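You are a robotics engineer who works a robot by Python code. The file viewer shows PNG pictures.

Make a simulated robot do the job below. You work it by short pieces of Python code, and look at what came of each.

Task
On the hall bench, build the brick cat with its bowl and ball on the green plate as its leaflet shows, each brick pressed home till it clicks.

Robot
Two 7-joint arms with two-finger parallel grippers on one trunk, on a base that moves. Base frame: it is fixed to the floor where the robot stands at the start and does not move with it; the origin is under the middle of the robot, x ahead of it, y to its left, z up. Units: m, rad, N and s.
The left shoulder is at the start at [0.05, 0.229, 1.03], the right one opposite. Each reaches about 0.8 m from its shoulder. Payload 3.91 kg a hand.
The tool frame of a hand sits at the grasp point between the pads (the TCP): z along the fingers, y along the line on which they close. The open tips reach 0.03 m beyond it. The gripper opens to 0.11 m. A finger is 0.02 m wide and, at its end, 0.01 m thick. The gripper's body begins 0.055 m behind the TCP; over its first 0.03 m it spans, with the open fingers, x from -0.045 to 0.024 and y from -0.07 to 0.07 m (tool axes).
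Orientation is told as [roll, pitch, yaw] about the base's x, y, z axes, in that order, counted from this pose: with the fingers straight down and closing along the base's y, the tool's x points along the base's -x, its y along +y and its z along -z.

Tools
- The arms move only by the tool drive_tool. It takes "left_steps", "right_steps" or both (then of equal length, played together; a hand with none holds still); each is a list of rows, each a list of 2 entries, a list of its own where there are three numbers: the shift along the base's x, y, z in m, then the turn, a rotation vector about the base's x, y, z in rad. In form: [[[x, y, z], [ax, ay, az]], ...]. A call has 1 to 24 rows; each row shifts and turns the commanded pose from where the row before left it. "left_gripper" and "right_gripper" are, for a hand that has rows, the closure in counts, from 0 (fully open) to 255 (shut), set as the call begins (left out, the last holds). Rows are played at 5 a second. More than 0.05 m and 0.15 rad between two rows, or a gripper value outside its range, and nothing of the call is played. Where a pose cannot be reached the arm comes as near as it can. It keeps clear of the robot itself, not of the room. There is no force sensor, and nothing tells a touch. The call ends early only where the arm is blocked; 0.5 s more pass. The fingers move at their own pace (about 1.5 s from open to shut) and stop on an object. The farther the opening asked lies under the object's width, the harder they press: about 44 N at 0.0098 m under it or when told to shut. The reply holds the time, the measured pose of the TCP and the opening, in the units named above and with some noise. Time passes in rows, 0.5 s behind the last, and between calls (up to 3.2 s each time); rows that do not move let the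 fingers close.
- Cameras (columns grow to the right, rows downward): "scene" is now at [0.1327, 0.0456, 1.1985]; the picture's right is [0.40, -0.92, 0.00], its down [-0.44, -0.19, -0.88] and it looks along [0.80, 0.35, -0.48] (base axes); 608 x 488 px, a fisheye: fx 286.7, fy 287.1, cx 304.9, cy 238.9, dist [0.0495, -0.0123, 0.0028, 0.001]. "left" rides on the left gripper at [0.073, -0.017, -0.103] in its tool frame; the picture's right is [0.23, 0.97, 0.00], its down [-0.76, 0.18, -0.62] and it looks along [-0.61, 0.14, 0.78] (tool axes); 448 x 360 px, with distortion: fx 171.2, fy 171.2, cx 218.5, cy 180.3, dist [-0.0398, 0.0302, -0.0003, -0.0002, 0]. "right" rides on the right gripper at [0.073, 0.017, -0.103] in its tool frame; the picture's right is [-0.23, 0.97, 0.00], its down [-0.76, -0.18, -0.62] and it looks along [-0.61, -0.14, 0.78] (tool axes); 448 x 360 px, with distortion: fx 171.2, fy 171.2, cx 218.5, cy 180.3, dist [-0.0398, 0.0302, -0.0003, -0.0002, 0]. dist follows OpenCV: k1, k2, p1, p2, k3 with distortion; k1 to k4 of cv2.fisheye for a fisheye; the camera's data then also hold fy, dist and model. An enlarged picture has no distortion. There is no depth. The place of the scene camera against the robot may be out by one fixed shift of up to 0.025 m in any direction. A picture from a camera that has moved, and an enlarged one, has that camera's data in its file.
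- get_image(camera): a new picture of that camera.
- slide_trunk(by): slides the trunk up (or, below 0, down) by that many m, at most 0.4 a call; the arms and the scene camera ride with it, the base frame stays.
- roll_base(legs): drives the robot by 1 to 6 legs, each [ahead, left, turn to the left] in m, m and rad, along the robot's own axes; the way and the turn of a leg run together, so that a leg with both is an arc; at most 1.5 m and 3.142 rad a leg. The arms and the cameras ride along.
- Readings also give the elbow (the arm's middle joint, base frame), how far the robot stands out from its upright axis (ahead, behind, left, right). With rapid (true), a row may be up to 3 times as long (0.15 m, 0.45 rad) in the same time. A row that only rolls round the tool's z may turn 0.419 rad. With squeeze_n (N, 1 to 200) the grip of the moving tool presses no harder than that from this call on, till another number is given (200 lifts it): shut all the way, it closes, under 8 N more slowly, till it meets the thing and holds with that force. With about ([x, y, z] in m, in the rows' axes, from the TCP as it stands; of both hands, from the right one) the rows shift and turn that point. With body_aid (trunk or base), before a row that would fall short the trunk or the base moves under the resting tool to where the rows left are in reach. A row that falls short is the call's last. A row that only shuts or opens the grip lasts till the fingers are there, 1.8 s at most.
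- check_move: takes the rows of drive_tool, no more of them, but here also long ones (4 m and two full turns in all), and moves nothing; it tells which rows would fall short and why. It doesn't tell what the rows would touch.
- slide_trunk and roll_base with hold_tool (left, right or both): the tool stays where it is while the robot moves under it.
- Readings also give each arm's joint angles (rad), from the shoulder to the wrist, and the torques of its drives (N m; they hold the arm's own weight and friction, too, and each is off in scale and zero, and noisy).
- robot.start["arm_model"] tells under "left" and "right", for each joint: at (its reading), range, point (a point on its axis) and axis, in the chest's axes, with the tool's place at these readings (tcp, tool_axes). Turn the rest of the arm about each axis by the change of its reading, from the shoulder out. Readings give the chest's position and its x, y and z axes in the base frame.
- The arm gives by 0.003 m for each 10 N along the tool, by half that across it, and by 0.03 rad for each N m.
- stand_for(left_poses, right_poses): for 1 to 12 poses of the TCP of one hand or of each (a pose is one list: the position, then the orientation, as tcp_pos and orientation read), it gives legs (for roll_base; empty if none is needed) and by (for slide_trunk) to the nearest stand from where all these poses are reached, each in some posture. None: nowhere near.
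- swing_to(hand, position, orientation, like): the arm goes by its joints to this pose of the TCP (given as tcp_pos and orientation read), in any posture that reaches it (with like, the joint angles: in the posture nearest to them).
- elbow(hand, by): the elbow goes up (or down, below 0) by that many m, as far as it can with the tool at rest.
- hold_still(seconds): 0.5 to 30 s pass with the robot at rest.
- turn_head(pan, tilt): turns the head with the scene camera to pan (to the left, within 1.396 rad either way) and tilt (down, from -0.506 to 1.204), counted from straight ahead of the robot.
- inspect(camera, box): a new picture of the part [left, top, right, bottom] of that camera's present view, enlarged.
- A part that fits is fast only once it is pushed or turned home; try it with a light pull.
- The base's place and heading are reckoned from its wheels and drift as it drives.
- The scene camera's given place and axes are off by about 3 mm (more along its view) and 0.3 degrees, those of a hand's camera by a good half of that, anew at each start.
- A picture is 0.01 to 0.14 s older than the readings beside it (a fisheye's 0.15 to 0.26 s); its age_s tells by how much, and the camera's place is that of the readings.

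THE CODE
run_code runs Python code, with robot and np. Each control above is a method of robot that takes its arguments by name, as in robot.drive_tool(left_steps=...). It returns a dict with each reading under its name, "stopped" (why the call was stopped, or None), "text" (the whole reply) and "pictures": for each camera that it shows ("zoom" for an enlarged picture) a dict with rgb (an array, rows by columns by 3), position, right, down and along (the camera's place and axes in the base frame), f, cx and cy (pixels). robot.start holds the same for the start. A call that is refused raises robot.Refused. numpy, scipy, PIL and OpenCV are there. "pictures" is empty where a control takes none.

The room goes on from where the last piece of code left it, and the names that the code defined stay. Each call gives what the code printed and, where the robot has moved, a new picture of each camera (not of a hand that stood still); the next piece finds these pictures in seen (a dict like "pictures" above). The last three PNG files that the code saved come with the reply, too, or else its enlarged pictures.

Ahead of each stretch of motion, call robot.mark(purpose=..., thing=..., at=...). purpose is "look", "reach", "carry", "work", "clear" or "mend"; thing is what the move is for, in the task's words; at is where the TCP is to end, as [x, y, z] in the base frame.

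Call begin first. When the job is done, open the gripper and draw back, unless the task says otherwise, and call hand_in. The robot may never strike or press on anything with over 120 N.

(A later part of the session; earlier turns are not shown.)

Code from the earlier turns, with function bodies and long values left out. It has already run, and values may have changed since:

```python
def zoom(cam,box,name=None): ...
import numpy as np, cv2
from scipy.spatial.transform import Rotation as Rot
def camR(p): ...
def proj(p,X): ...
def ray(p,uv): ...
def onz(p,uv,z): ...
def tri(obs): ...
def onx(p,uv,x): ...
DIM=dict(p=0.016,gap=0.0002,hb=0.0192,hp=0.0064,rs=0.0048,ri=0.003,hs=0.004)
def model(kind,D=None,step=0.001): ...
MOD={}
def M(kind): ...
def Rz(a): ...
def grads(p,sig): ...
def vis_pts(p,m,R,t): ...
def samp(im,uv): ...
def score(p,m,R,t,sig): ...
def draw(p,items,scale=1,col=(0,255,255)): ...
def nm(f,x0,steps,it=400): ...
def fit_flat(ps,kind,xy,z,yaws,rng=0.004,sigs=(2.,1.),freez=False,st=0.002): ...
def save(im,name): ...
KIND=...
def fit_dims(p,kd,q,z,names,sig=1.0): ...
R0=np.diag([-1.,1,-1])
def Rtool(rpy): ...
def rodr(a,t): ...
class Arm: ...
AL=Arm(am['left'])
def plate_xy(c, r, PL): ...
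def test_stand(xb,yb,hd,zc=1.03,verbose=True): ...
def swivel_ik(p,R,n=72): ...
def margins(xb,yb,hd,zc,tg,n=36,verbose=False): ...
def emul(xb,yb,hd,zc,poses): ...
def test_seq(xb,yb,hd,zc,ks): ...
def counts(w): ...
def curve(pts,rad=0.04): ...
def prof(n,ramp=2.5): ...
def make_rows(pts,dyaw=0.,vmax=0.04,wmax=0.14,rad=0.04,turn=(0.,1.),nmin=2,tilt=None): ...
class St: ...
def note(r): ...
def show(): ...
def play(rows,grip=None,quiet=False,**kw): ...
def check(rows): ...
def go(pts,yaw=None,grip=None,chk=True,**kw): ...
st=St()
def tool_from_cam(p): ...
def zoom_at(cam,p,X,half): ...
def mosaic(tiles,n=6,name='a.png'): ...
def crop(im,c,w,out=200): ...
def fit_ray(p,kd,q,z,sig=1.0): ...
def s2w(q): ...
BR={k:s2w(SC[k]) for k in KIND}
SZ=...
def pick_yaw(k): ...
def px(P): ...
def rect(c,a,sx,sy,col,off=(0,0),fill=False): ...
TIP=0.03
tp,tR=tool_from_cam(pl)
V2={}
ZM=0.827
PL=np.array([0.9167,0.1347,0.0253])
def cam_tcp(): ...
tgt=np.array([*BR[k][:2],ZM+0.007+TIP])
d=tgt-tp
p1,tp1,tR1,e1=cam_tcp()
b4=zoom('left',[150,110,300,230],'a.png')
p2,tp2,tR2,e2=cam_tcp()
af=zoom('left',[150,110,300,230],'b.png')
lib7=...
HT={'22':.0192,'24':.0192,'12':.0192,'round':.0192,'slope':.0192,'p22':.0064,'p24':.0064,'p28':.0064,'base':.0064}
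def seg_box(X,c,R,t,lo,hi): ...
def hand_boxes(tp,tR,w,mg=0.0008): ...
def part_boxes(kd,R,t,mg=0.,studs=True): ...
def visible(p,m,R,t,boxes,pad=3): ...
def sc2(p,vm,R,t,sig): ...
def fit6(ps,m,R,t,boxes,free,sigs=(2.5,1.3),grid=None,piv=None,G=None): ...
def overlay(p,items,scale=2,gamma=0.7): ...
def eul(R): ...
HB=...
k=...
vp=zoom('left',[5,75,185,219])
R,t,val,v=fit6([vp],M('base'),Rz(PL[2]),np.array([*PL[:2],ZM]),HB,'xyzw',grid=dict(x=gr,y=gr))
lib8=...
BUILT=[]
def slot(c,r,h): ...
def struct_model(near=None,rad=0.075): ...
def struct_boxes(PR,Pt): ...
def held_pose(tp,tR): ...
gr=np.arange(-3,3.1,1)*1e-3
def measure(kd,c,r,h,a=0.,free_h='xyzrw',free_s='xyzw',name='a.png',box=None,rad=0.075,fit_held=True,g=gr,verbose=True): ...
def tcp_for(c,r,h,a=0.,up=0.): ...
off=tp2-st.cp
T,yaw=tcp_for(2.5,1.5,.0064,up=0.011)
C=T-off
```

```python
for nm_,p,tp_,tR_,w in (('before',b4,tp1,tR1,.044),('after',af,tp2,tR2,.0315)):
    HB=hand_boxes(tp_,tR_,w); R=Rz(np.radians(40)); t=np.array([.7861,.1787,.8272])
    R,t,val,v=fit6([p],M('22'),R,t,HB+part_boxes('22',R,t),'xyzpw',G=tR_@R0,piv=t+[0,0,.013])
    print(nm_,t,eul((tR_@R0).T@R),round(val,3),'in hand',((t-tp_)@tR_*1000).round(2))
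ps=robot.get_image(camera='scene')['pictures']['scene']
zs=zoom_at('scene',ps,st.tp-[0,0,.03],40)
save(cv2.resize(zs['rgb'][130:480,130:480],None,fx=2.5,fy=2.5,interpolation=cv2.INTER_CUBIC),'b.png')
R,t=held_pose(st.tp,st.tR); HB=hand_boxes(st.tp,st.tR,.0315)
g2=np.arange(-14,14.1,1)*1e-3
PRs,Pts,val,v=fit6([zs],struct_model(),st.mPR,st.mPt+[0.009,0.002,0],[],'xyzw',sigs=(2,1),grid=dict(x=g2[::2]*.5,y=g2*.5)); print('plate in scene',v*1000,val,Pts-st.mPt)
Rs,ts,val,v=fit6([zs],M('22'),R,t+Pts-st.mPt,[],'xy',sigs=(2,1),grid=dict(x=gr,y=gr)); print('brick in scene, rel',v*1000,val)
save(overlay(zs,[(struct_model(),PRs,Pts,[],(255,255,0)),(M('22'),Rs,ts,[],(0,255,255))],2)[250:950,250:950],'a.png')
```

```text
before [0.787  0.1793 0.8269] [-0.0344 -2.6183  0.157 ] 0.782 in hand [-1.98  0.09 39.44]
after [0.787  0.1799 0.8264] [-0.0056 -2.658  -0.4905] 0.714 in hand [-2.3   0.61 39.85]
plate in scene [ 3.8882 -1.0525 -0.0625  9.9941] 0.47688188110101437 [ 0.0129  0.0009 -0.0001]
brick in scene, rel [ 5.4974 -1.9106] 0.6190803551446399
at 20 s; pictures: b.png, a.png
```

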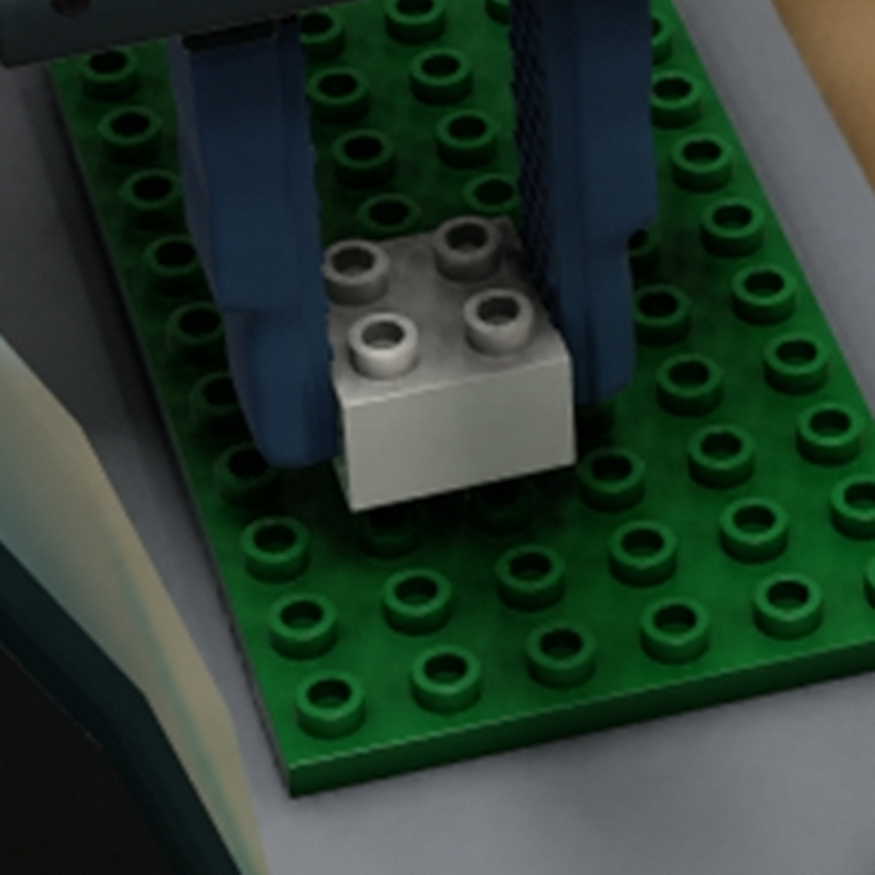

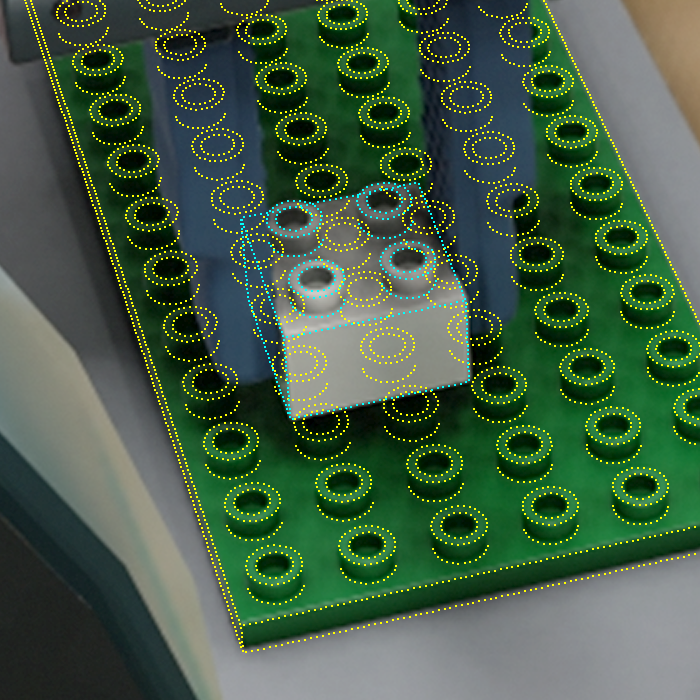

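```python
for i in range(2):
    r=robot.get_image(camera='scene'); print(r['text'],r['taken'],r['pictures']['scene']['age_s'],r['pictures']['scene']['position'])
    r=robot.get_image(camera='left'); print(r['text'],r['taken'],r['pictures']['left']['age_s'],r['pictures']['left']['position'])
st.hR=R0@Rz(np.radians(-0.5)); st.ht=np.array([-1.0,0.52,39.1])*1e-3
measure('22',2.5,1.5,.0064,free_h='xyzw',name=None)
zs2=zoom_at('scene',ps,st.tp-[0,0,.03],40); print(np.abs(zs2['rgb'].astype(int)-zs['rgb']).mean(),zs2['age_s'],zs['age_s'])
R,t=held_pose(st.tp,st.tR); HB=hand_boxes(st.tp+Pts-st.mPt,st.tR,.0315)
Rs,ts,val,v=fit6([zs2],M('22'),R,t+Pts-st.mPt,HB,'xyz',sigs=(2,1),grid=dict(x=gr*2,y=gr,z=gr*2)); print('brick in scene, rel',v*1000,val)
Rs,ts,val,v=fit6([zs2],M('22'),R,t+Pts-st.mPt,HB,'yz',sigs=(2,1),grid=dict(y=gr,z=gr*2)); print('brick in scene, rel yz',v*1000,val)
```

```text
taken  0.222 [0.3285 0.2425 1.3411]
taken  0.031 [0.7934 0.1276 0.9856]
taken  0.222 [0.3285 0.2425 1.3411]
taken  0.031 [0.7934 0.1276 0.9856]
tcp [0.8663 0.1468 0.8829] -cmd [-1.2   0.03 -0.42] rpy [-0.34 -0.35  2.23]
 held mm [-0.34  0.39 37.97] rot [-0.   -0.   -0.29] s 0.76 | struct shift [-0.34 -0.94  0.78] [-0.08] s 0.74
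 ERR (plate axes) mm [-0.91 -0.82 10.1 ] deg [-0.34 -0.35  0.6 ]
0.8521314851685133 0.222 0.222
brick in scene, rel [ 0.2729 -0.7394  3.9129] 0.7425529244835671
brick in scene, rel yz [-0.6969  4.1375] 0.7432342740136123
at 20 s; pictures: 189_zoom.png, 190_zoom.png, 191_zoom.png
```

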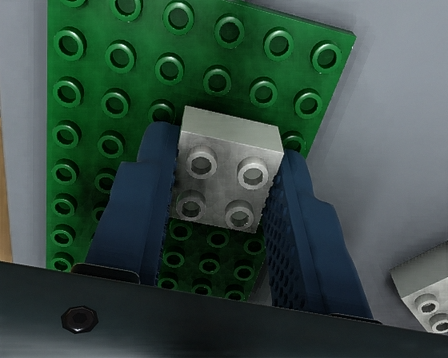

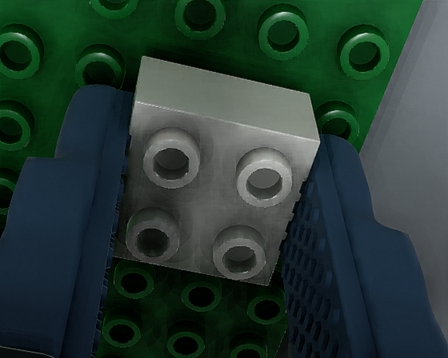

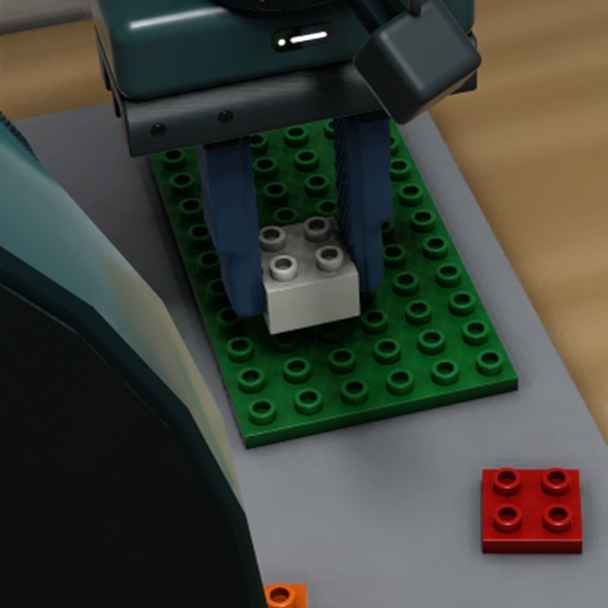

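```python
zc=zoom('left',[175,118,270,194]); HB=hand_boxes(st.tp,st.tR,.0315); R,t=held_pose(st.tp,st.tR)
m=model('22',step=0.0004)
im1=overlay(zc,[(m,R,t,HB+part_boxes('22',R,t),(255,0,0))],4,1.0)[200:1200,400:1350]
save(im1,'a.png')
for dp in (-3,-2,-1,0,1,2):
    R2=st.tR@R0@Rot.from_euler('y',dp,degrees=True).as_matrix()
    R2,t2,val,v=fit6([zc],M('22'),R2,t,HB+part_boxes('22',R,t),'xyzw',G=st.tR@R0,grid=dict(x=gr[2:5]*.7))
    print(dp,round(val,4),((t2-st.tp)@st.tR*1e3).round(2),np.degrees(v[3]).round(2))
```

```text
-3 0.7575 [-2.41  0.59 39.48] -0.6
-2 0.8101 [-1.81  0.56 39.16] -0.37
-1 0.809 [-1.25  0.53 38.92] -0.28
0 0.7679 [-0.37  0.39 38.02] -0.28
1 0.7155 [-0.11  0.42 38.1 ] -0.28
2 0.6209 [-0.24  0.48 38.41] -0.2
at 20 s; pictures: a.png
```

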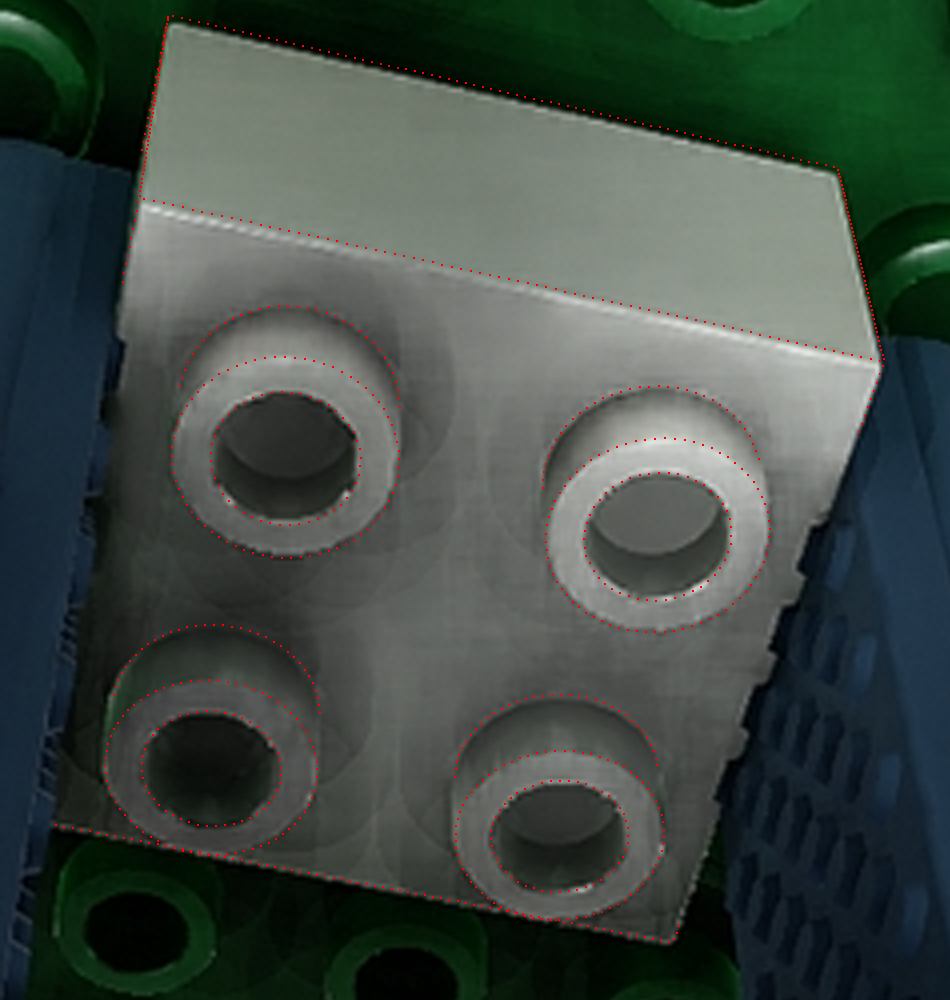

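```python
def model_b(kd,D,step=0.001):
    m=model(kd,D,step); P=m[0]; P[P[:,2]<1e-6,2]+=D.get('zb',0); return m
def fitD(p,kd,R,t,boxes,names,G):
    def mk(v):
        D=dict(DIM); D['zb']=0.; D.update(zip(names,v[4:])); return D
    base=model_b(kd,dict(DIM),0.0008); 
    def f(v):
        m=model_b(kd,mk(v),0.0008); R2=Rz(v[3])@R; t2=t+v[:3]
        vm=visible(p,m,R2,t2,boxes+part_boxes(kd,R2,t2,mg=-0.0004)); return sc2(p,vm,R2,t2,1.3)/vm[2].sum()
    v=np.r_[0,0,0,0,[DIM.get(n,0.) for n in names]]
    for i in range(2): v,s=nm(f,v,[.0002,.0002,.0005,.004]+[.00015]*len(names),500)
    return v,s
names=['gap','zb','hs','rs','ri']
v,s=fitD(zc,'22',R,t,HB,names,None); print((v*1e3).round(2),s,((t+v[:3]-st.tp)@st.tR*1e3).round(2))
R_,t_=Rz(np.radians(40.2)),np.array([.7861,.1785,.8274])
v,s=fitD(b4,'22',R_,t_,hand_boxes(tp1,tR1,.044),names,None); print((v*1e3).round(2),s,t_+v[:3])
for k in ('O6',):
    R_,t_=Rz(BR[k][2]),np.array([*BR[k][:2],ZM]); v,s=fitD(V2[k],'22',R_,t_,[],names,None); print((v*1e3).round(2),s,t_+v[:3])
```

```text
[-0.25 -0.02  0.51 -2.66  0.35 -0.1   4.24  4.69  3.01] 0.7785629302086959 [-0.1   0.37 37.45]
[-0.22 -0.29  0.72 -1.25  0.3   3.86  4.28  4.7   3.03] 0.7687342813003373 [0.7859 0.1782 0.8281]
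[ 0.09 -0.61  1.2   0.85  0.69  0.49  4.42  4.62  3.12] 0.8353578743201618 [0.7283 0.1954 0.8282]
at 20 s; pictures: none, as the robot has not moved
```

```python
DIM.update(gap=0.0004,hs=0.0043,rs=0.0047,ri=0.00303,zb=0.0003); MOD.clear()
def M(kind):
    if kind not in MOD: MOD[kind]=model_b(kind,DIM)
    return MOD[kind]
Z0=[[0,0,0],[0,0,0]]
def nudge(d,dyaw=0.,n=2,settle=2,tilt=(0,0),**kw):
    rows=[[[float(x)/n for x in d],[float(tilt[0])/n,float(tilt[1])/n,float(dyaw)/n]] for i in range(n)]+[Z0]*settle
    return play(rows,**kw)
st.ht=np.array([-0.7,0.45,38.5])*1e-3
measure('22',2.5,1.5,.0064,free_h='xyw',name=None)
robot.mark(purpose='work',thing='press the white 2x2 brick home',at=[float(x) for x in st.tp-st.err])
nudge([-st.err[0],-st.err[1],0.006-st.err[2]],-st.ea[2],tilt=-st.ea[:2])
measure('22',2.5,1.5,.0064,free_h='xyw',name='a.png'); print(st.tau)
```

```text
tcp [0.8663 0.1468 0.8829] -cmd [-1.2   0.03 -0.42] rpy [-0.34 -0.35  2.23]
 held mm [-0.68  0.48 38.5 ] rot [-0.   -0.   -0.28] s 0.76 | struct shift [-0.37 -0.95  0.97] [-0.08] s 0.72
 ERR (plate axes) mm [-0.53 -0.72  9.38] deg [-0.34 -0.35  0.61]
t 20.7 cmd [0.868  0.1475 0.88  ] 1.49 | meas-cmd mm [-0.4  0.5 -0.7] rpy [0.23 0.17 1.83] open 30.3 q [ 0.46  1.49 -0.8   1.51  1.52 -1.23  1.25] stop None
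tcp [0.8685 0.1483 0.8808] -cmd [0.45 0.74 0.79] rpy [0.27 0.   1.8 ]
 held mm [-0.68  0.48 38.5 ] rot [-0.   -0.   -0.25] s 0.76 | struct shift [ 0.38 -0.02  1.87] [0.] s 0.72
 ERR (plate axes) mm [0.67 0.15 6.31] deg [0.27 0.   0.13]
[ 6.15 12.28  5.29  0.74 -0.02 -0.02  0.03]
at 21 s; pictures: scene, left, a.png
```

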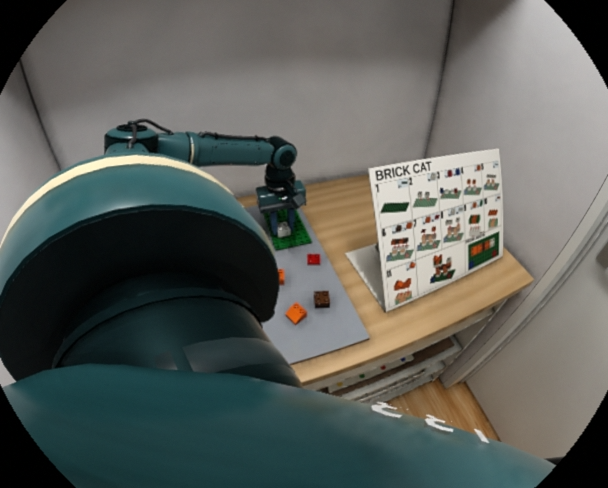

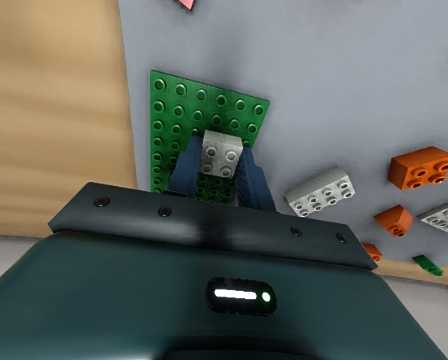

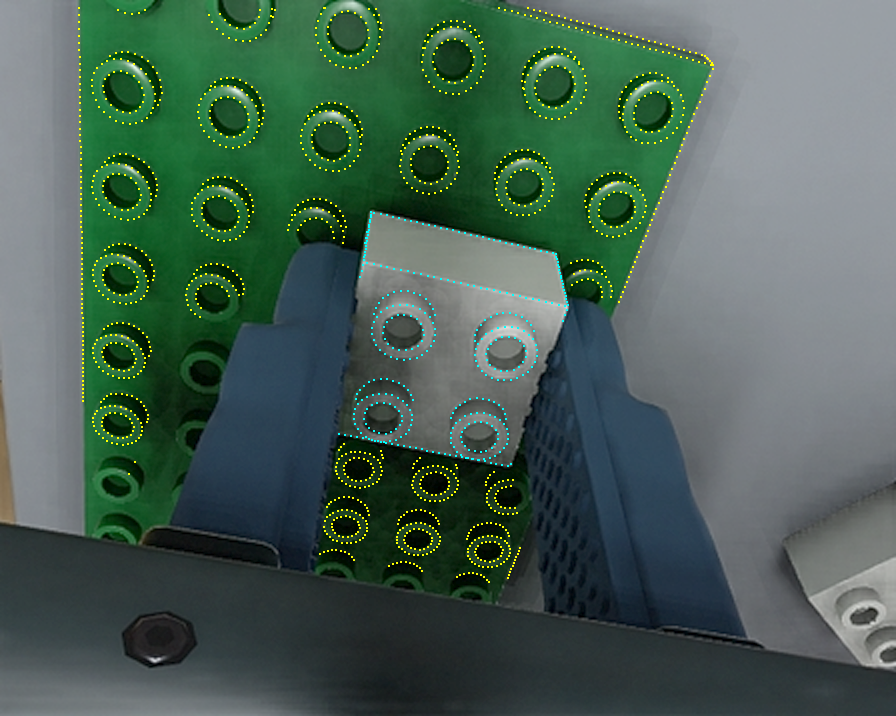

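```python
def force(tau0,q0=None):
    J=AL.jac(st.q); Rc=np.array(st.r['chest axes']).T
    sg=np.array([.3,.3,.2,.15,.05,.05,.03]); A=J.T/sg[:,None]
    A=np.vstack([A,np.diag([.1,.1,0.001,5,5,5])]); b=np.r_[(st.tau-tau0)/sg,np.zeros(6)]
    w=np.linalg.lstsq(A,b,rcond=None)[0]; return Rc@w[:3]
tau0=st.tau.copy(); z0=st.cp[2]-st.err[2]
def pstep(d,kd,c,r,h,a=0.,name=None,**kw):
    nudge(d,n=max(1,int(round(abs(d[2])/0.003))),settle=1,quiet=True)
    err,ea=measure(kd,c,r,h,a,free_h='xyzw',name=name,verbose=False,**kw)
    print('cmd over seat %.1f'%((st.cp[2]-z0)*1e3),'err',(err*1e3).round(2),ea.round(1),'held',(st.ht*1e3).round(1),'tcp-cmd',((st.tp-st.cp)*1e3).round(1),((st.p-st.cp)*1e3).round(1),'F',force(tau0).round(1),'open',st.open)
pstep([-0.0005,-0.0001,-0.0063],'22',2.5,1.5,.0064)
pstep([0,0,-0.003],'22',2.5,1.5,.0064,name='a.png')
```

```text
cmd over seat 0.0 err [ 0.04 -0.07  3.19] [ 0.4 -0.2  0.2] held [ 0.   0.3 37.2] tcp-cmd [1.1 1.9 1.4] [1.3 0.8 0.8] F [-2.1 -1.6 -3.7] open 0.0303
cmd over seat -3.0 err [ 0.01 -0.07  3.07] [ 0.3 -0.1  0.1] held [ 0.1  0.3 37.2] tcp-cmd [1.2 1.9 4.2] [1.3 0.9 3.7] F [ 0.7 -2.2 -7.2] open 0.0303
at 22 s; pictures: scene, left, a.png
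```

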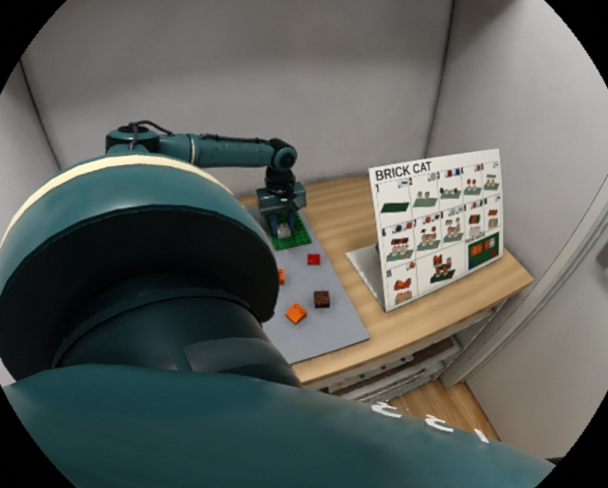

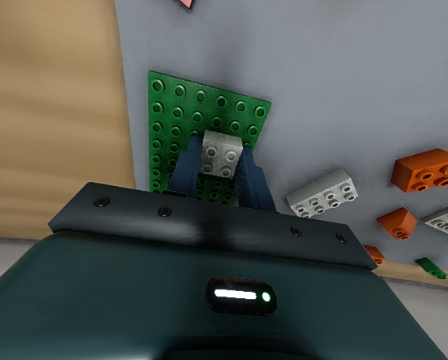

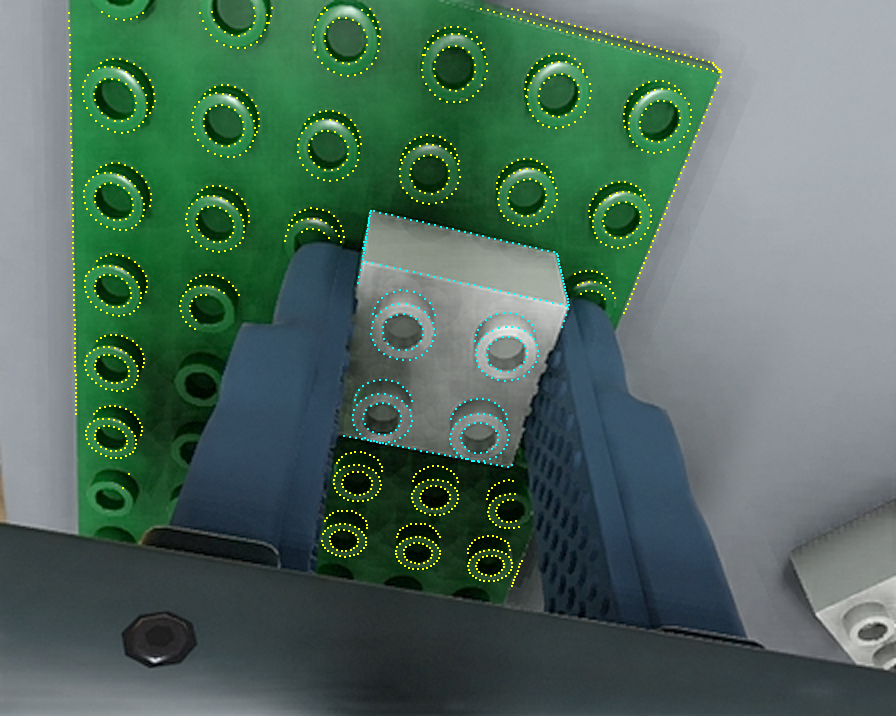

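```python
pstep([0,0,-0.004],'22',2.5,1.5,.0064,name='a.png')
```

```text
cmd over seat -7.0 err [ 0.21 -0.03  0.02] [ 0.2 -0.   0.2] held [-0.1  0.3 37.5] tcp-cmd [1.2 0.3 6.7] [0.1 0.8 5.6] F [  3.4  -4.  -12.7] open 0.0303
at 23 s; pictures: scene, a.png
```

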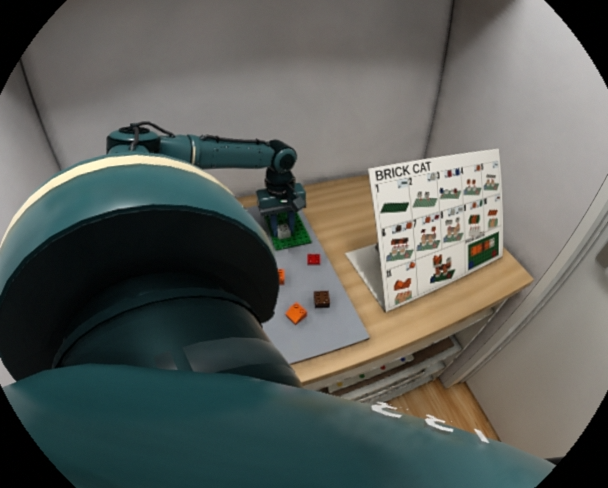

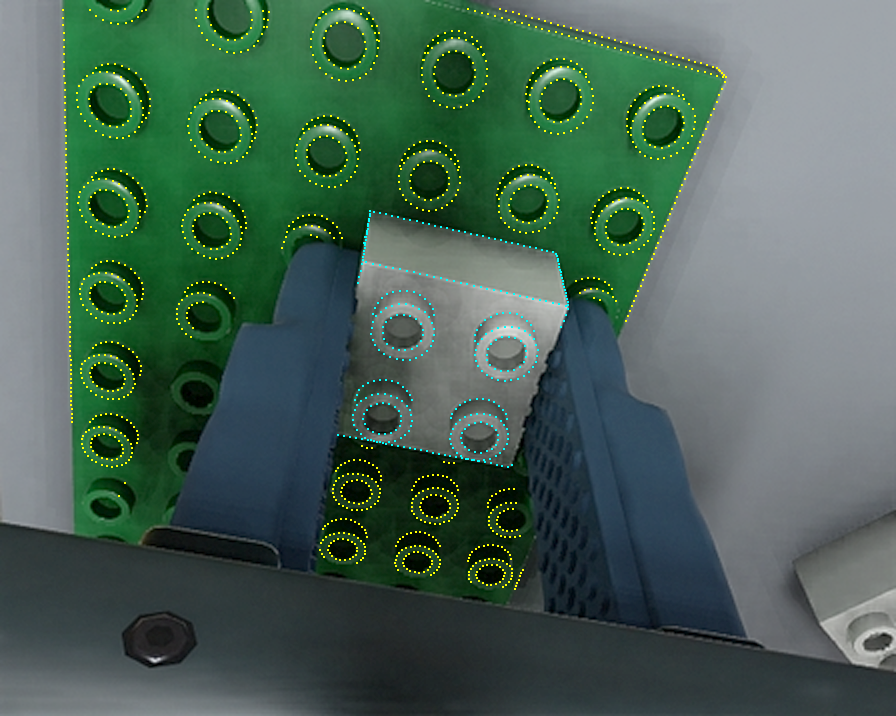

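```python
Pt_press=st.mPt.copy()
pstep([0,0,0.008],'22',2.5,1.5,.0064,name=None)
print(Pt_press,st.mPt)
ps=robot.get_image(camera='scene')['pictures']['scene']; zs=zoom_at('scene',ps,st.tp-[0,0,.03],40)
save(cv2.resize(zs['rgb'][130:480,130:480],None,fx=2,fy=2,interpolation=cv2.INTER_CUBIC),'b.png')
```

```text
cmd over seat 1.0 err [ 0.03 -0.05  0.3 ] [0.2 0.2 0.1] held [-0.   0.3 37.3] tcp-cmd [ 0.1  2.  -1.1] [-1.9  0.9 -0.9] F [ 0.6 -0.4  1.3] open 0.0303
[0.9171 0.1334 0.8295] [0.9159 0.1351 0.8296]
at 24 s; pictures: scene, b.png
```

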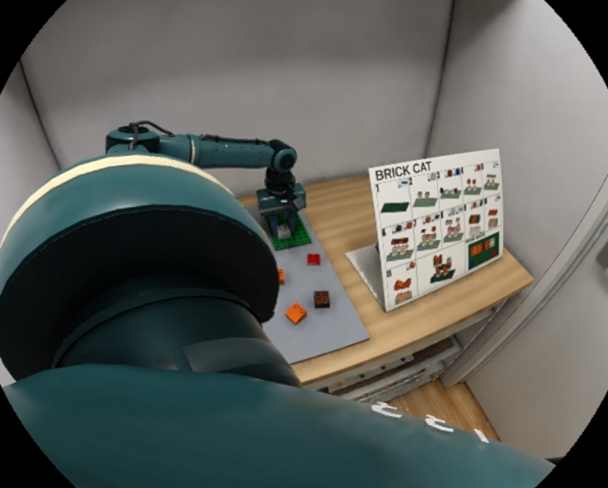

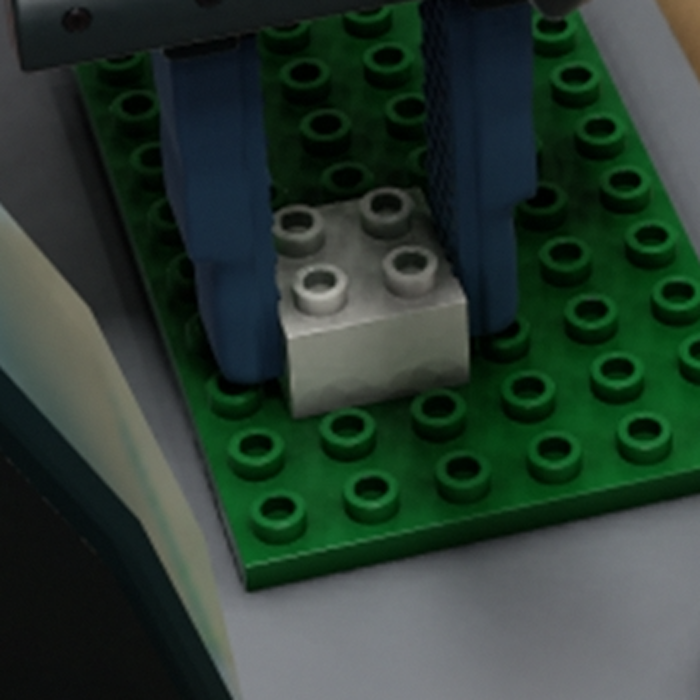

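```python
lib9=r'''
def travel(pts,yaw,grip=None,settle=1,**kw):
    tl=-np.mean([l['o'][:2] for l in st.log[-3:]],0)*0 if not hasattr(st,'fix') else st.fix
    if hasattr(st,'fix'): del st.fix
    rows=make_rows([st.cp]+list(pts),yaw-st.cy,tilt=tl,**kw)
    t=check(rows)
    if 'every row is in reach' not in t: print(t); raise RuntimeError('reach')
    return play(rows+[Z0]*settle,grip)
def top_z():
    return ZM+max([0.0064]+[h+HT[kd] for _,kd,c,r,h,a in BUILT])+0.0045
def release(thing,w=0.044):
    robot.mark(purpose='clear',thing=thing,at=[float(x) for x in st.cp+[0,0,.03]])
    play([Z0],grip=counts(w),quiet=True)
def grip_pt(k,yaw,gx=0.):
    return BR[k][:2]+gx*np.array([np.cos(yaw),np.sin(yaw)])
def reach(k,thing,yaw=None,gx=0.,tipz=0.007,hover=0.04,via=None,w=0.045,zs=None,**kw):
    yaw=pick_yaw(k) if yaw is None else yaw; xy=grip_pt(k,yaw,gx); zg=ZM+tipz+TIP
    st.job=dict(k=k,yaw=yaw,gx=gx,tipz=tipz,thing=thing)
    robot.mark(purpose='reach',thing=thing,at=[float(xy[0]),float(xy[1]),float(zg)])
    zs=zs or max(top_z()+TIP+0.018,st.cp[2]+0.035,zg+hover+0.012)
    pts=[[st.cp[0],st.cp[1],zs]]+(via or [])+[[*xy,max(zg+hover+0.012,min(zs,zg+hover+0.03))],[*xy,zg+hover]]
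    travel(np.array(pts)-st.off,yaw,grip=counts(w),rad=0.03,turn=kw.pop('turn',(.15,.92)),**kw)
    return look_pick()
def look_pick(name='a.png',g=np.arange(-6,6.1,1)*1e-3):
    j=st.job;k=j['k'];kd=KIND[k]
    p,tp,tR,e=cam_tcp(); st.tp,st.tR=tp,tR; X=np.array([*BR[k][:2],ZM]); R=Rz(BR[k][2])
    z=zoom_at('left',p,X+[0,0,.01],{'p28':110,'24':60,'p24':60}.get(kd,45)); st.zpick=z
    B=hand_boxes(tp,tR,st.open)
    R,t,val,v=fit6([z],M(kd),R,X,B+part_boxes(kd,R,X),'xyw',sigs=(3,1.3),grid=dict(x=g,y=g,w=[-.04,0,.04]))
    R2,t2,val2,v2=fit6([z],M(kd),R,t,B+part_boxes(kd,R,t),'xyzw')
    dy=v[2]; BR[k]=np.array([t[0],t[1],BR[k][2]+dy]); j['yaw']+=dy
    j['d']=np.array([*grip_pt(k,j['yaw'],j['gx']),ZM+j['tipz']+TIP])-tp; j['dyaw']=(j['yaw']-e[2]+np.pi)%(2*np.pi)-np.pi
    print(k,'shift mm',(v[:2]*1e3).round(1),'deg %.1f s %.2f'%(np.degrees(dy),val),'free z',(v2[:3]*1e3).round(1),'| d',(j['d']*1e3).round(1),'dyaw %.2f'%np.degrees(j['dyaw']),'tcp-cmd',((tp-st.cp)*1e3).round(1),'rp',np.degrees(e[:2]).round(2))
    if name: save(overlay(z,[(M(kd),R,t,B+part_boxes(kd,R,t),(0,255,255))],1.5),name)
    j['val']=val
def grasp(a_rel=0.):
    j=st.job;k=j['k'];kd=KIND[k];d=j['d']
    rows=make_rows([st.cp,st.cp+[d[0],d[1],d[2]*.35],st.cp+d],j['dyaw'],vmax=0.02,turn=(0,.5),rad=0.01)
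    play(rows,quiet=True)
    play([Z0],grip=255)
    p,tp,tR,e=cam_tcp(); st.tp,st.tR=tp,tR
    n=round(((BR[k][2]-j['yaw'])%(2*np.pi))/(np.pi/2))%4
    if kd in('22','round','p22'): n=0
    elif kd!='slope': n=0
    R=Rz(e[2]+n*np.pi/2); t=np.array([*BR[k][:2],ZM]); t=tp+tR@(((t-tp)@tR)*[1,0,1]+[0,.0003,0])
    z=zoom('left',[175,118,270,194] if kd not in('p28','24','p24') else [135,90,305,226]); B=hand_boxes(tp,tR,.0315)
    R,t,val,v=fit6([z],M(kd),R,t,B+part_boxes(kd,R,t),'xyzw',G=tR@R0,grid=dict(x=gr*.8,z=gr*.8,w=[-.04,0,.04] if kd=='round' else [0]))
    st.hR=tR.T@R; st.ht=tR.T@(t-tp)
    print(' held',(st.ht*1e3).round(2),eul(R0@st.hR).round(2),'s %.2f'%val,'mat z %.4f'%t[2])
    assert 0.027<st.open<0.034,'grip width'
def carry(thing,c,r,h,a=0.,up=0.011,via=None,zs=None,name='a.png',yaw_add=0.,mkw={},**kw):
    j=st.job; kd=KIND[j['k']]; j.update(c=c,r=r,h=h,a=a,kd=kd,mkw=mkw)
    T,yaw=tcp_for(c,r,h,a,up); yaw+=yaw_add
    robot.mark(purpose='carry',thing=thing,at=[float(x) for x in T-[0,0,up]])
    zs=zs or max(top_z()+st.ht[2]+0.012,T[2]+0.02,ZM+0.024+0.015+st.ht[2])
    z1=max(ZM+0.024+0.018+st.ht[2],min(zs,st.cp[2]+0.07))
    pts=[[st.cp[0],st.cp[1],z1]]+(via or [])+[[T[0],T[1],zs],T]
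    travel(np.array(pts)-st.off,yaw,rad=0.025,turn=kw.pop('turn',(.12,.85)),settle=2,**kw)
    return meas(name=name)
def meas(name=None,verbose=True,**kw):
    j=st.job; k2=dict(free_h='xyzw'); k2.update(j['mkw']); k2.update(kw)
    err,ea=measure(j['kd'],j['c'],j['r'],j['h'],j['a'],name=name,verbose=verbose,**k2)
    if not verbose: print('  over seat %.1f'%((st.cp[2]-j['z0'])*1e3),'err',(err*1e3).round(2),ea.round(1),'held',(st.ht*1e3).round(1),'tcp-cmd',((st.tp+st.p-2*st.cp)*500).round(1),'F',force(j['tau0']).round(1),'open',st.open)
    return err,ea
def press(depth=0.0065,name='a.png',bias=(0,0)):
    j=st.job; e=st.err.copy(); j['z0']=st.cp[2]-e[2]; j['tau0']=st.tau.copy()
    assert np.hypot(e[0],e[1])<0.005 and 0.005<e[2]<0.02,'hover error'
    robot.mark(purpose='work',thing='press home: '+j['thing'],at=[float(x) for x in st.tp-e])
    dz1=e[2]-0.0065; rest=0.0065+depth; n=max(3,int(np.ceil(rest/0.0035)))
    rows=[[[float(bias[0]-e[0]),float(bias[1]-e[1]),float(-dz1*.6)],[0,0,float(-st.ea[2])]],[[0,0,float(-dz1*.4)],[0,0,0]]]+[[[0,0,-rest/n],[0,0,0]]]*n+[Z0]
    play(rows,quiet=True)
    return meas(name=name,verbose=False)
def more(d,name='a.png'):
    nudge([0,0,-d],n=max(1,int(round(d/0.003))),settle=1,quiet=True); return meas(name=name,verbose=False)
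def pull(by=0.002,name=None):
    j=st.job; slip=j.get('slip',0.)
    robot.mark(purpose='work',thing='try with a light pull: '+j['thing'],at=[float(x) for x in st.tp])
    nudge([0,0,j['z0']-slip+by-st.cp[2]],n=2,settle=1,quiet=True); return meas(name=name,verbose=False)
def done():
    j=st.job; BUILT.append((j['k'],j['kd'],j['c'],j['r'],j['h'],j['a'])); st.plog.append((st.mPR,st.mPt+st.mPR@slot(j['c'],j['r'],j['h'])-st.PR@slot(j['c'],j['r'],j['h'])))
'''
open('lib9.py','w').write(lib9); exec(lib9)
ZM=0.829; st.PR=Rz(0.0245); st.Pt=np.array([0.9165,0.134,0.8293]); st.off=np.array([0.0002,0.001,0.0002]); st.plog=[]
BUILT.append(('W3','22',2.5,1.5,.0064,0.))
st.fix=np.radians([-0.2,-0.1])
release('white 2x2 brick (first leg)')
reach('W2','white 2x2 brick (second leg)')
```

```text
t 26.9 cmd [0.9949 0.3559 0.9058] 18.44 | meas-cmd mm [-0.7  1.2  0.8] rpy [ 0.06  0.23 18.62] open 44.3 q [ 0.42  1.74 -1.17  1.02  2.16 -1.06  0.71] stop None
W2 shift mm [-1.9  0.8] deg 0.3 s 0.79 free z [ 0.6  0.4 -1.8] | d [ -0.8   0.6 -41. ] dyaw 0.03 tcp-cmd [-0.9  1.1  1.2] rp [0.05 0.23]
at 27 s; pictures: scene, left, a.png
```

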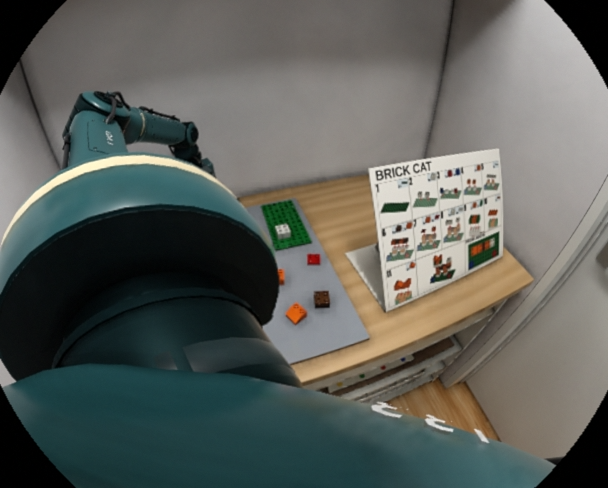

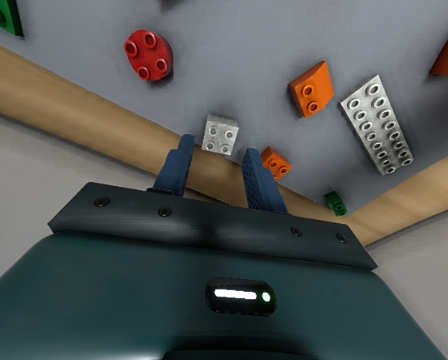

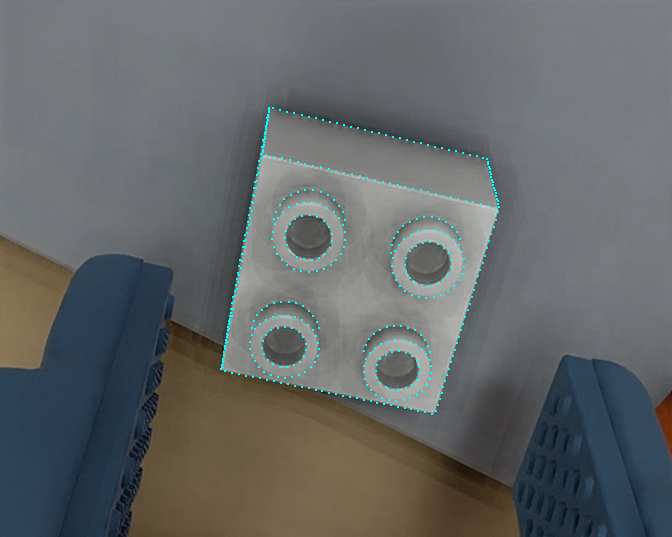

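```python
grasp()
carry('white 2x2 brick to the plate (second leg)',6.5,1.5,.0064)
```

```text
t 28.8 cmd [0.9942 0.3565 0.8648] 18.47 | meas-cmd mm [-1.3 -0.2  0.3] rpy [ 0.17  0.23 18.62] open 30.7 q [ 0.4   1.65 -1.2   0.95  2.17 -1.    0.68] stop None
 held [-0.26  0.33 36.68] [-0.24 -0.09  0.05] s 0.77 mat z 0.8286
t 31.3 cmd [0.9317 0.1491 0.8832] 1.35 | meas-cmd mm [ 0.2 -0.6 -0.8] rpy [-0.11  0.23  1.55] open 30.7 q [ 0.59  1.37 -0.79  1.19  1.49 -1.33  1.  ] stop None
tcp [0.9327 0.1503 0.8826] -cmd [ 1.01  1.27 -0.54] rpy [-0.14  0.25  1.56]
 held mm [-0.04  0.33 36.52] rot [-0.24 -0.09 -0.23] s 0.80 | struct shift [-0.29  1.64 -0.72] [0.07] s 0.73
 ERR (plate axes) mm [ 0.7  -1.48 11.15] deg [-0.38  0.16 -0.14]
at 31 s; pictures: scene, left, a.png
```

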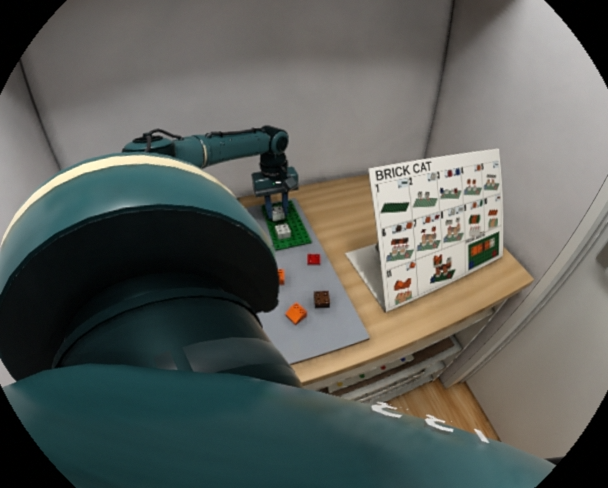

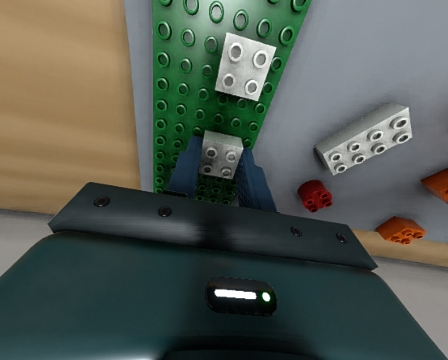

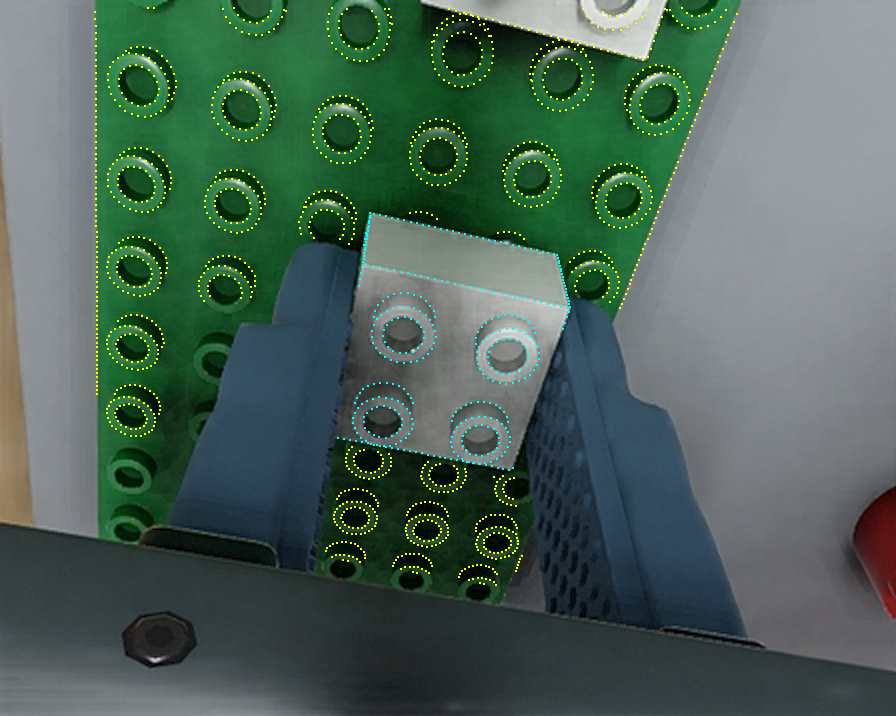

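```python
def seated(err): return abs(err[2])<1.1e-3 and np.hypot(err[0],err[1])<1.0e-3
err,ea=press(0.006)
if seated(err): err,ea=pull()
```

```text
over seat -6.0 err [-0.49  0.34  3.58] [-0.4 -0.4  0.1] held [-0.1  0.4 36.6] tcp-cmd [0.9 0.4 9.3] F [  3.6  -2.8 -15.2] open 0.0307
at 33 s; pictures: scene, left, a.png
```

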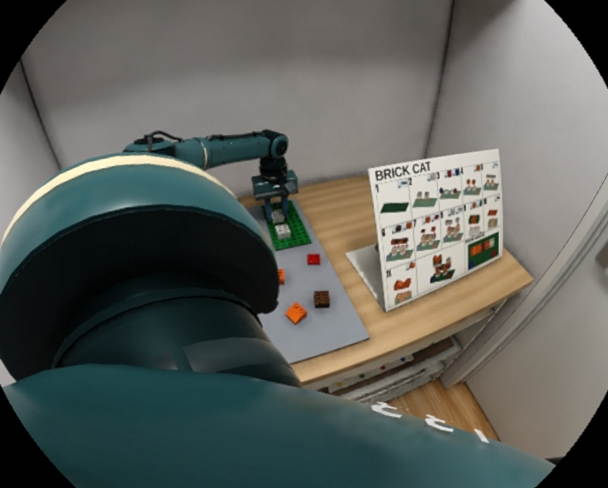

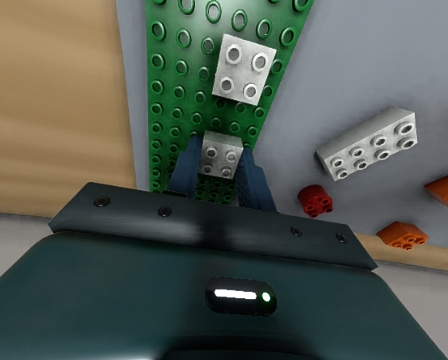

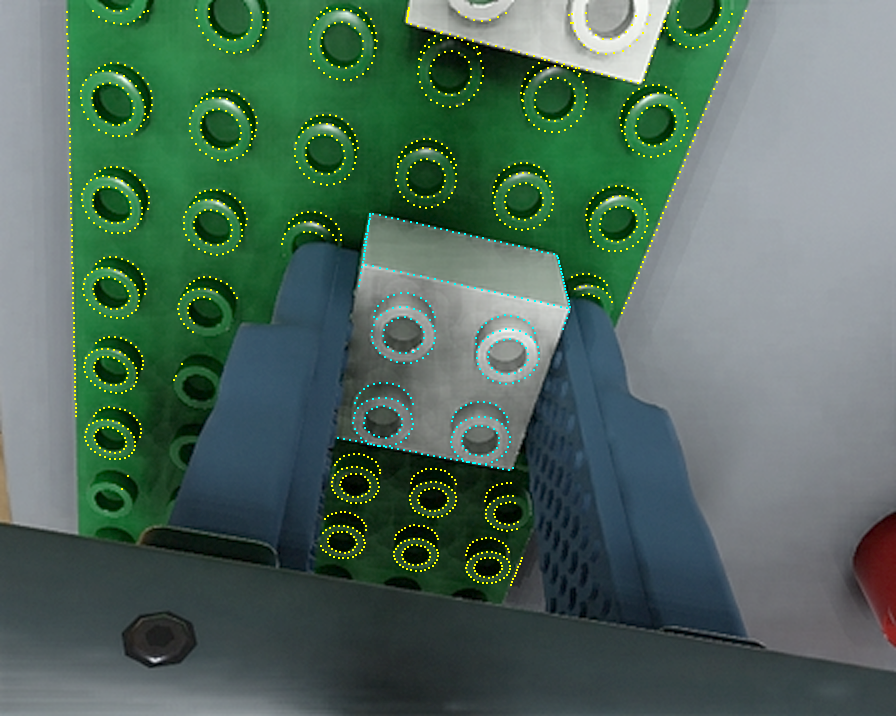

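```python
nudge([0.0007,-0.0004,-0.002],n=2,settle=1,quiet=True); err,ea=meas(name=None,verbose=False)
if seated(err): err,ea=pull()
```

```text
over seat -8.0 err [-0.47  0.32  3.63] [-0.3 -0.3  0.2] held [-0.   0.4 36.5] tcp-cmd [-0.6  1.4 11.4] F [  8.7  -4.1 -19.7] open 0.0307
at 34 s; pictures: scene, 245_zoom.png, 246_zoom.png
```

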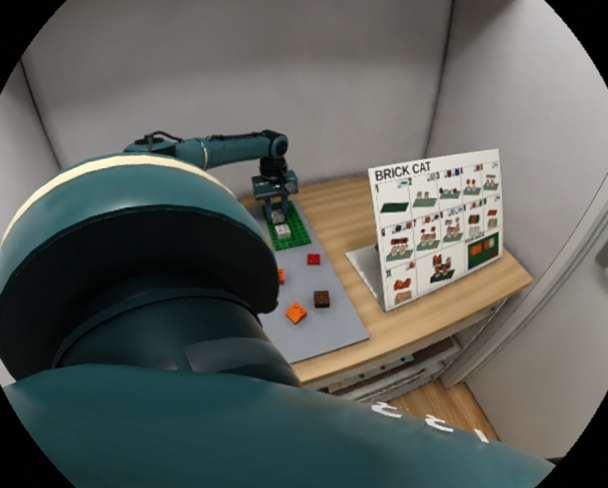

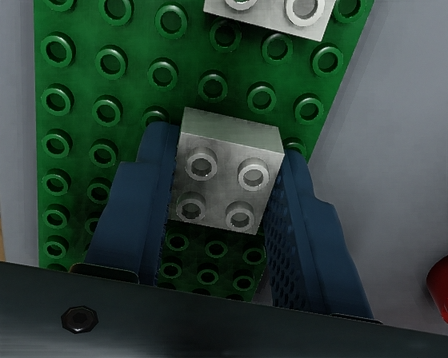

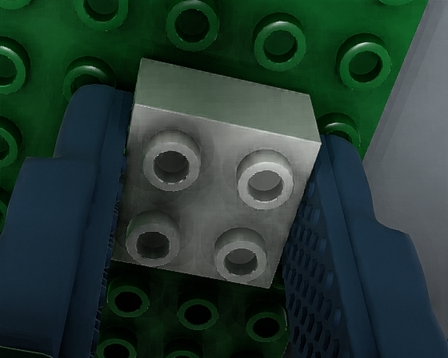

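```python
robot.mark(purpose='mend',thing='ease the white brick onto its studs',at=[float(x) for x in st.tp-st.err])
nudge([0,0,0.0108],n=3,settle=1,quiet=True); err,ea=meas(name=None,verbose=False)
```

```text
over seat 2.8 err [0.47 0.02 2.37] [-0.4  0.1 -0. ] held [-0.1  0.3 36.6] tcp-cmd [ 0.7  0.7 -0.4] F [-0.2 -0.1  0.6] open 0.0307
at 35 s; pictures: scene, right, 250_zoom.png, 251_zoom.png
```

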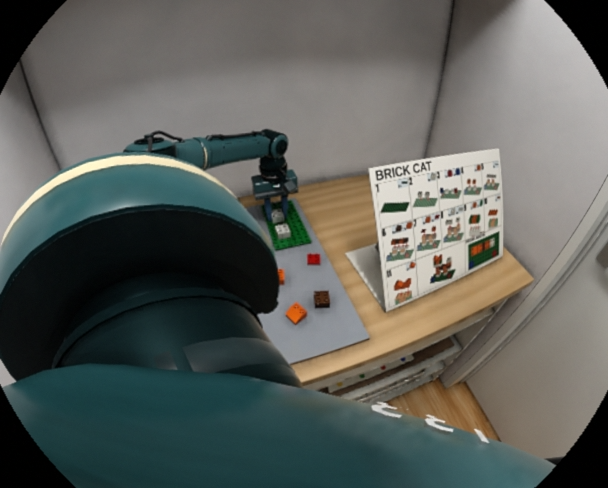

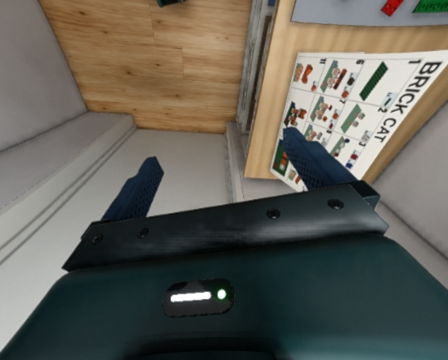

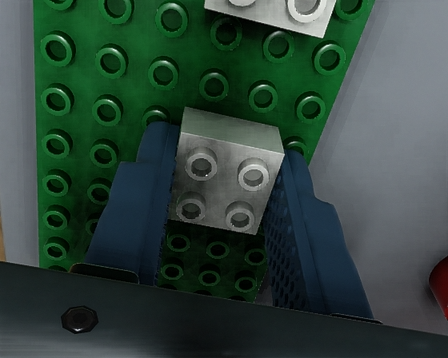

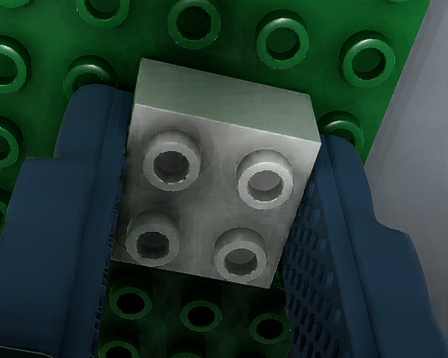

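```python
robot.mark(purpose='work',thing='press home: white 2x2 brick (second leg)',at=[float(x) for x in st.tp-st.err])
nudge([0,0,-0.0095],n=3,settle=1,quiet=True); err,ea=meas(name=None,verbose=False)
if abs(err[2])<1.3e-3:
    err,ea=pull(by=0.0025)
```

```text
over seat -6.7 err [ 0.47  0.   -0.55] [-0.5  0.   0.1] held [-0.1  0.3 36.7] tcp-cmd [0.4 1.  6. ] F [ 0.6 -0.6 -9.3] open 0.0307
  over seat 2.5 err [ 0.38 -0.   -0.37] [-0.3  0.1  0. ] held [-0.1  0.3 36.6] tcp-cmd [-0.5  1.4 -0.4] F [ 1.9 -0.8  0.7] open 0.0307
at 36 s; pictures: scene, 256_zoom.png, 259_zoom.png, 260_zoom.png
```

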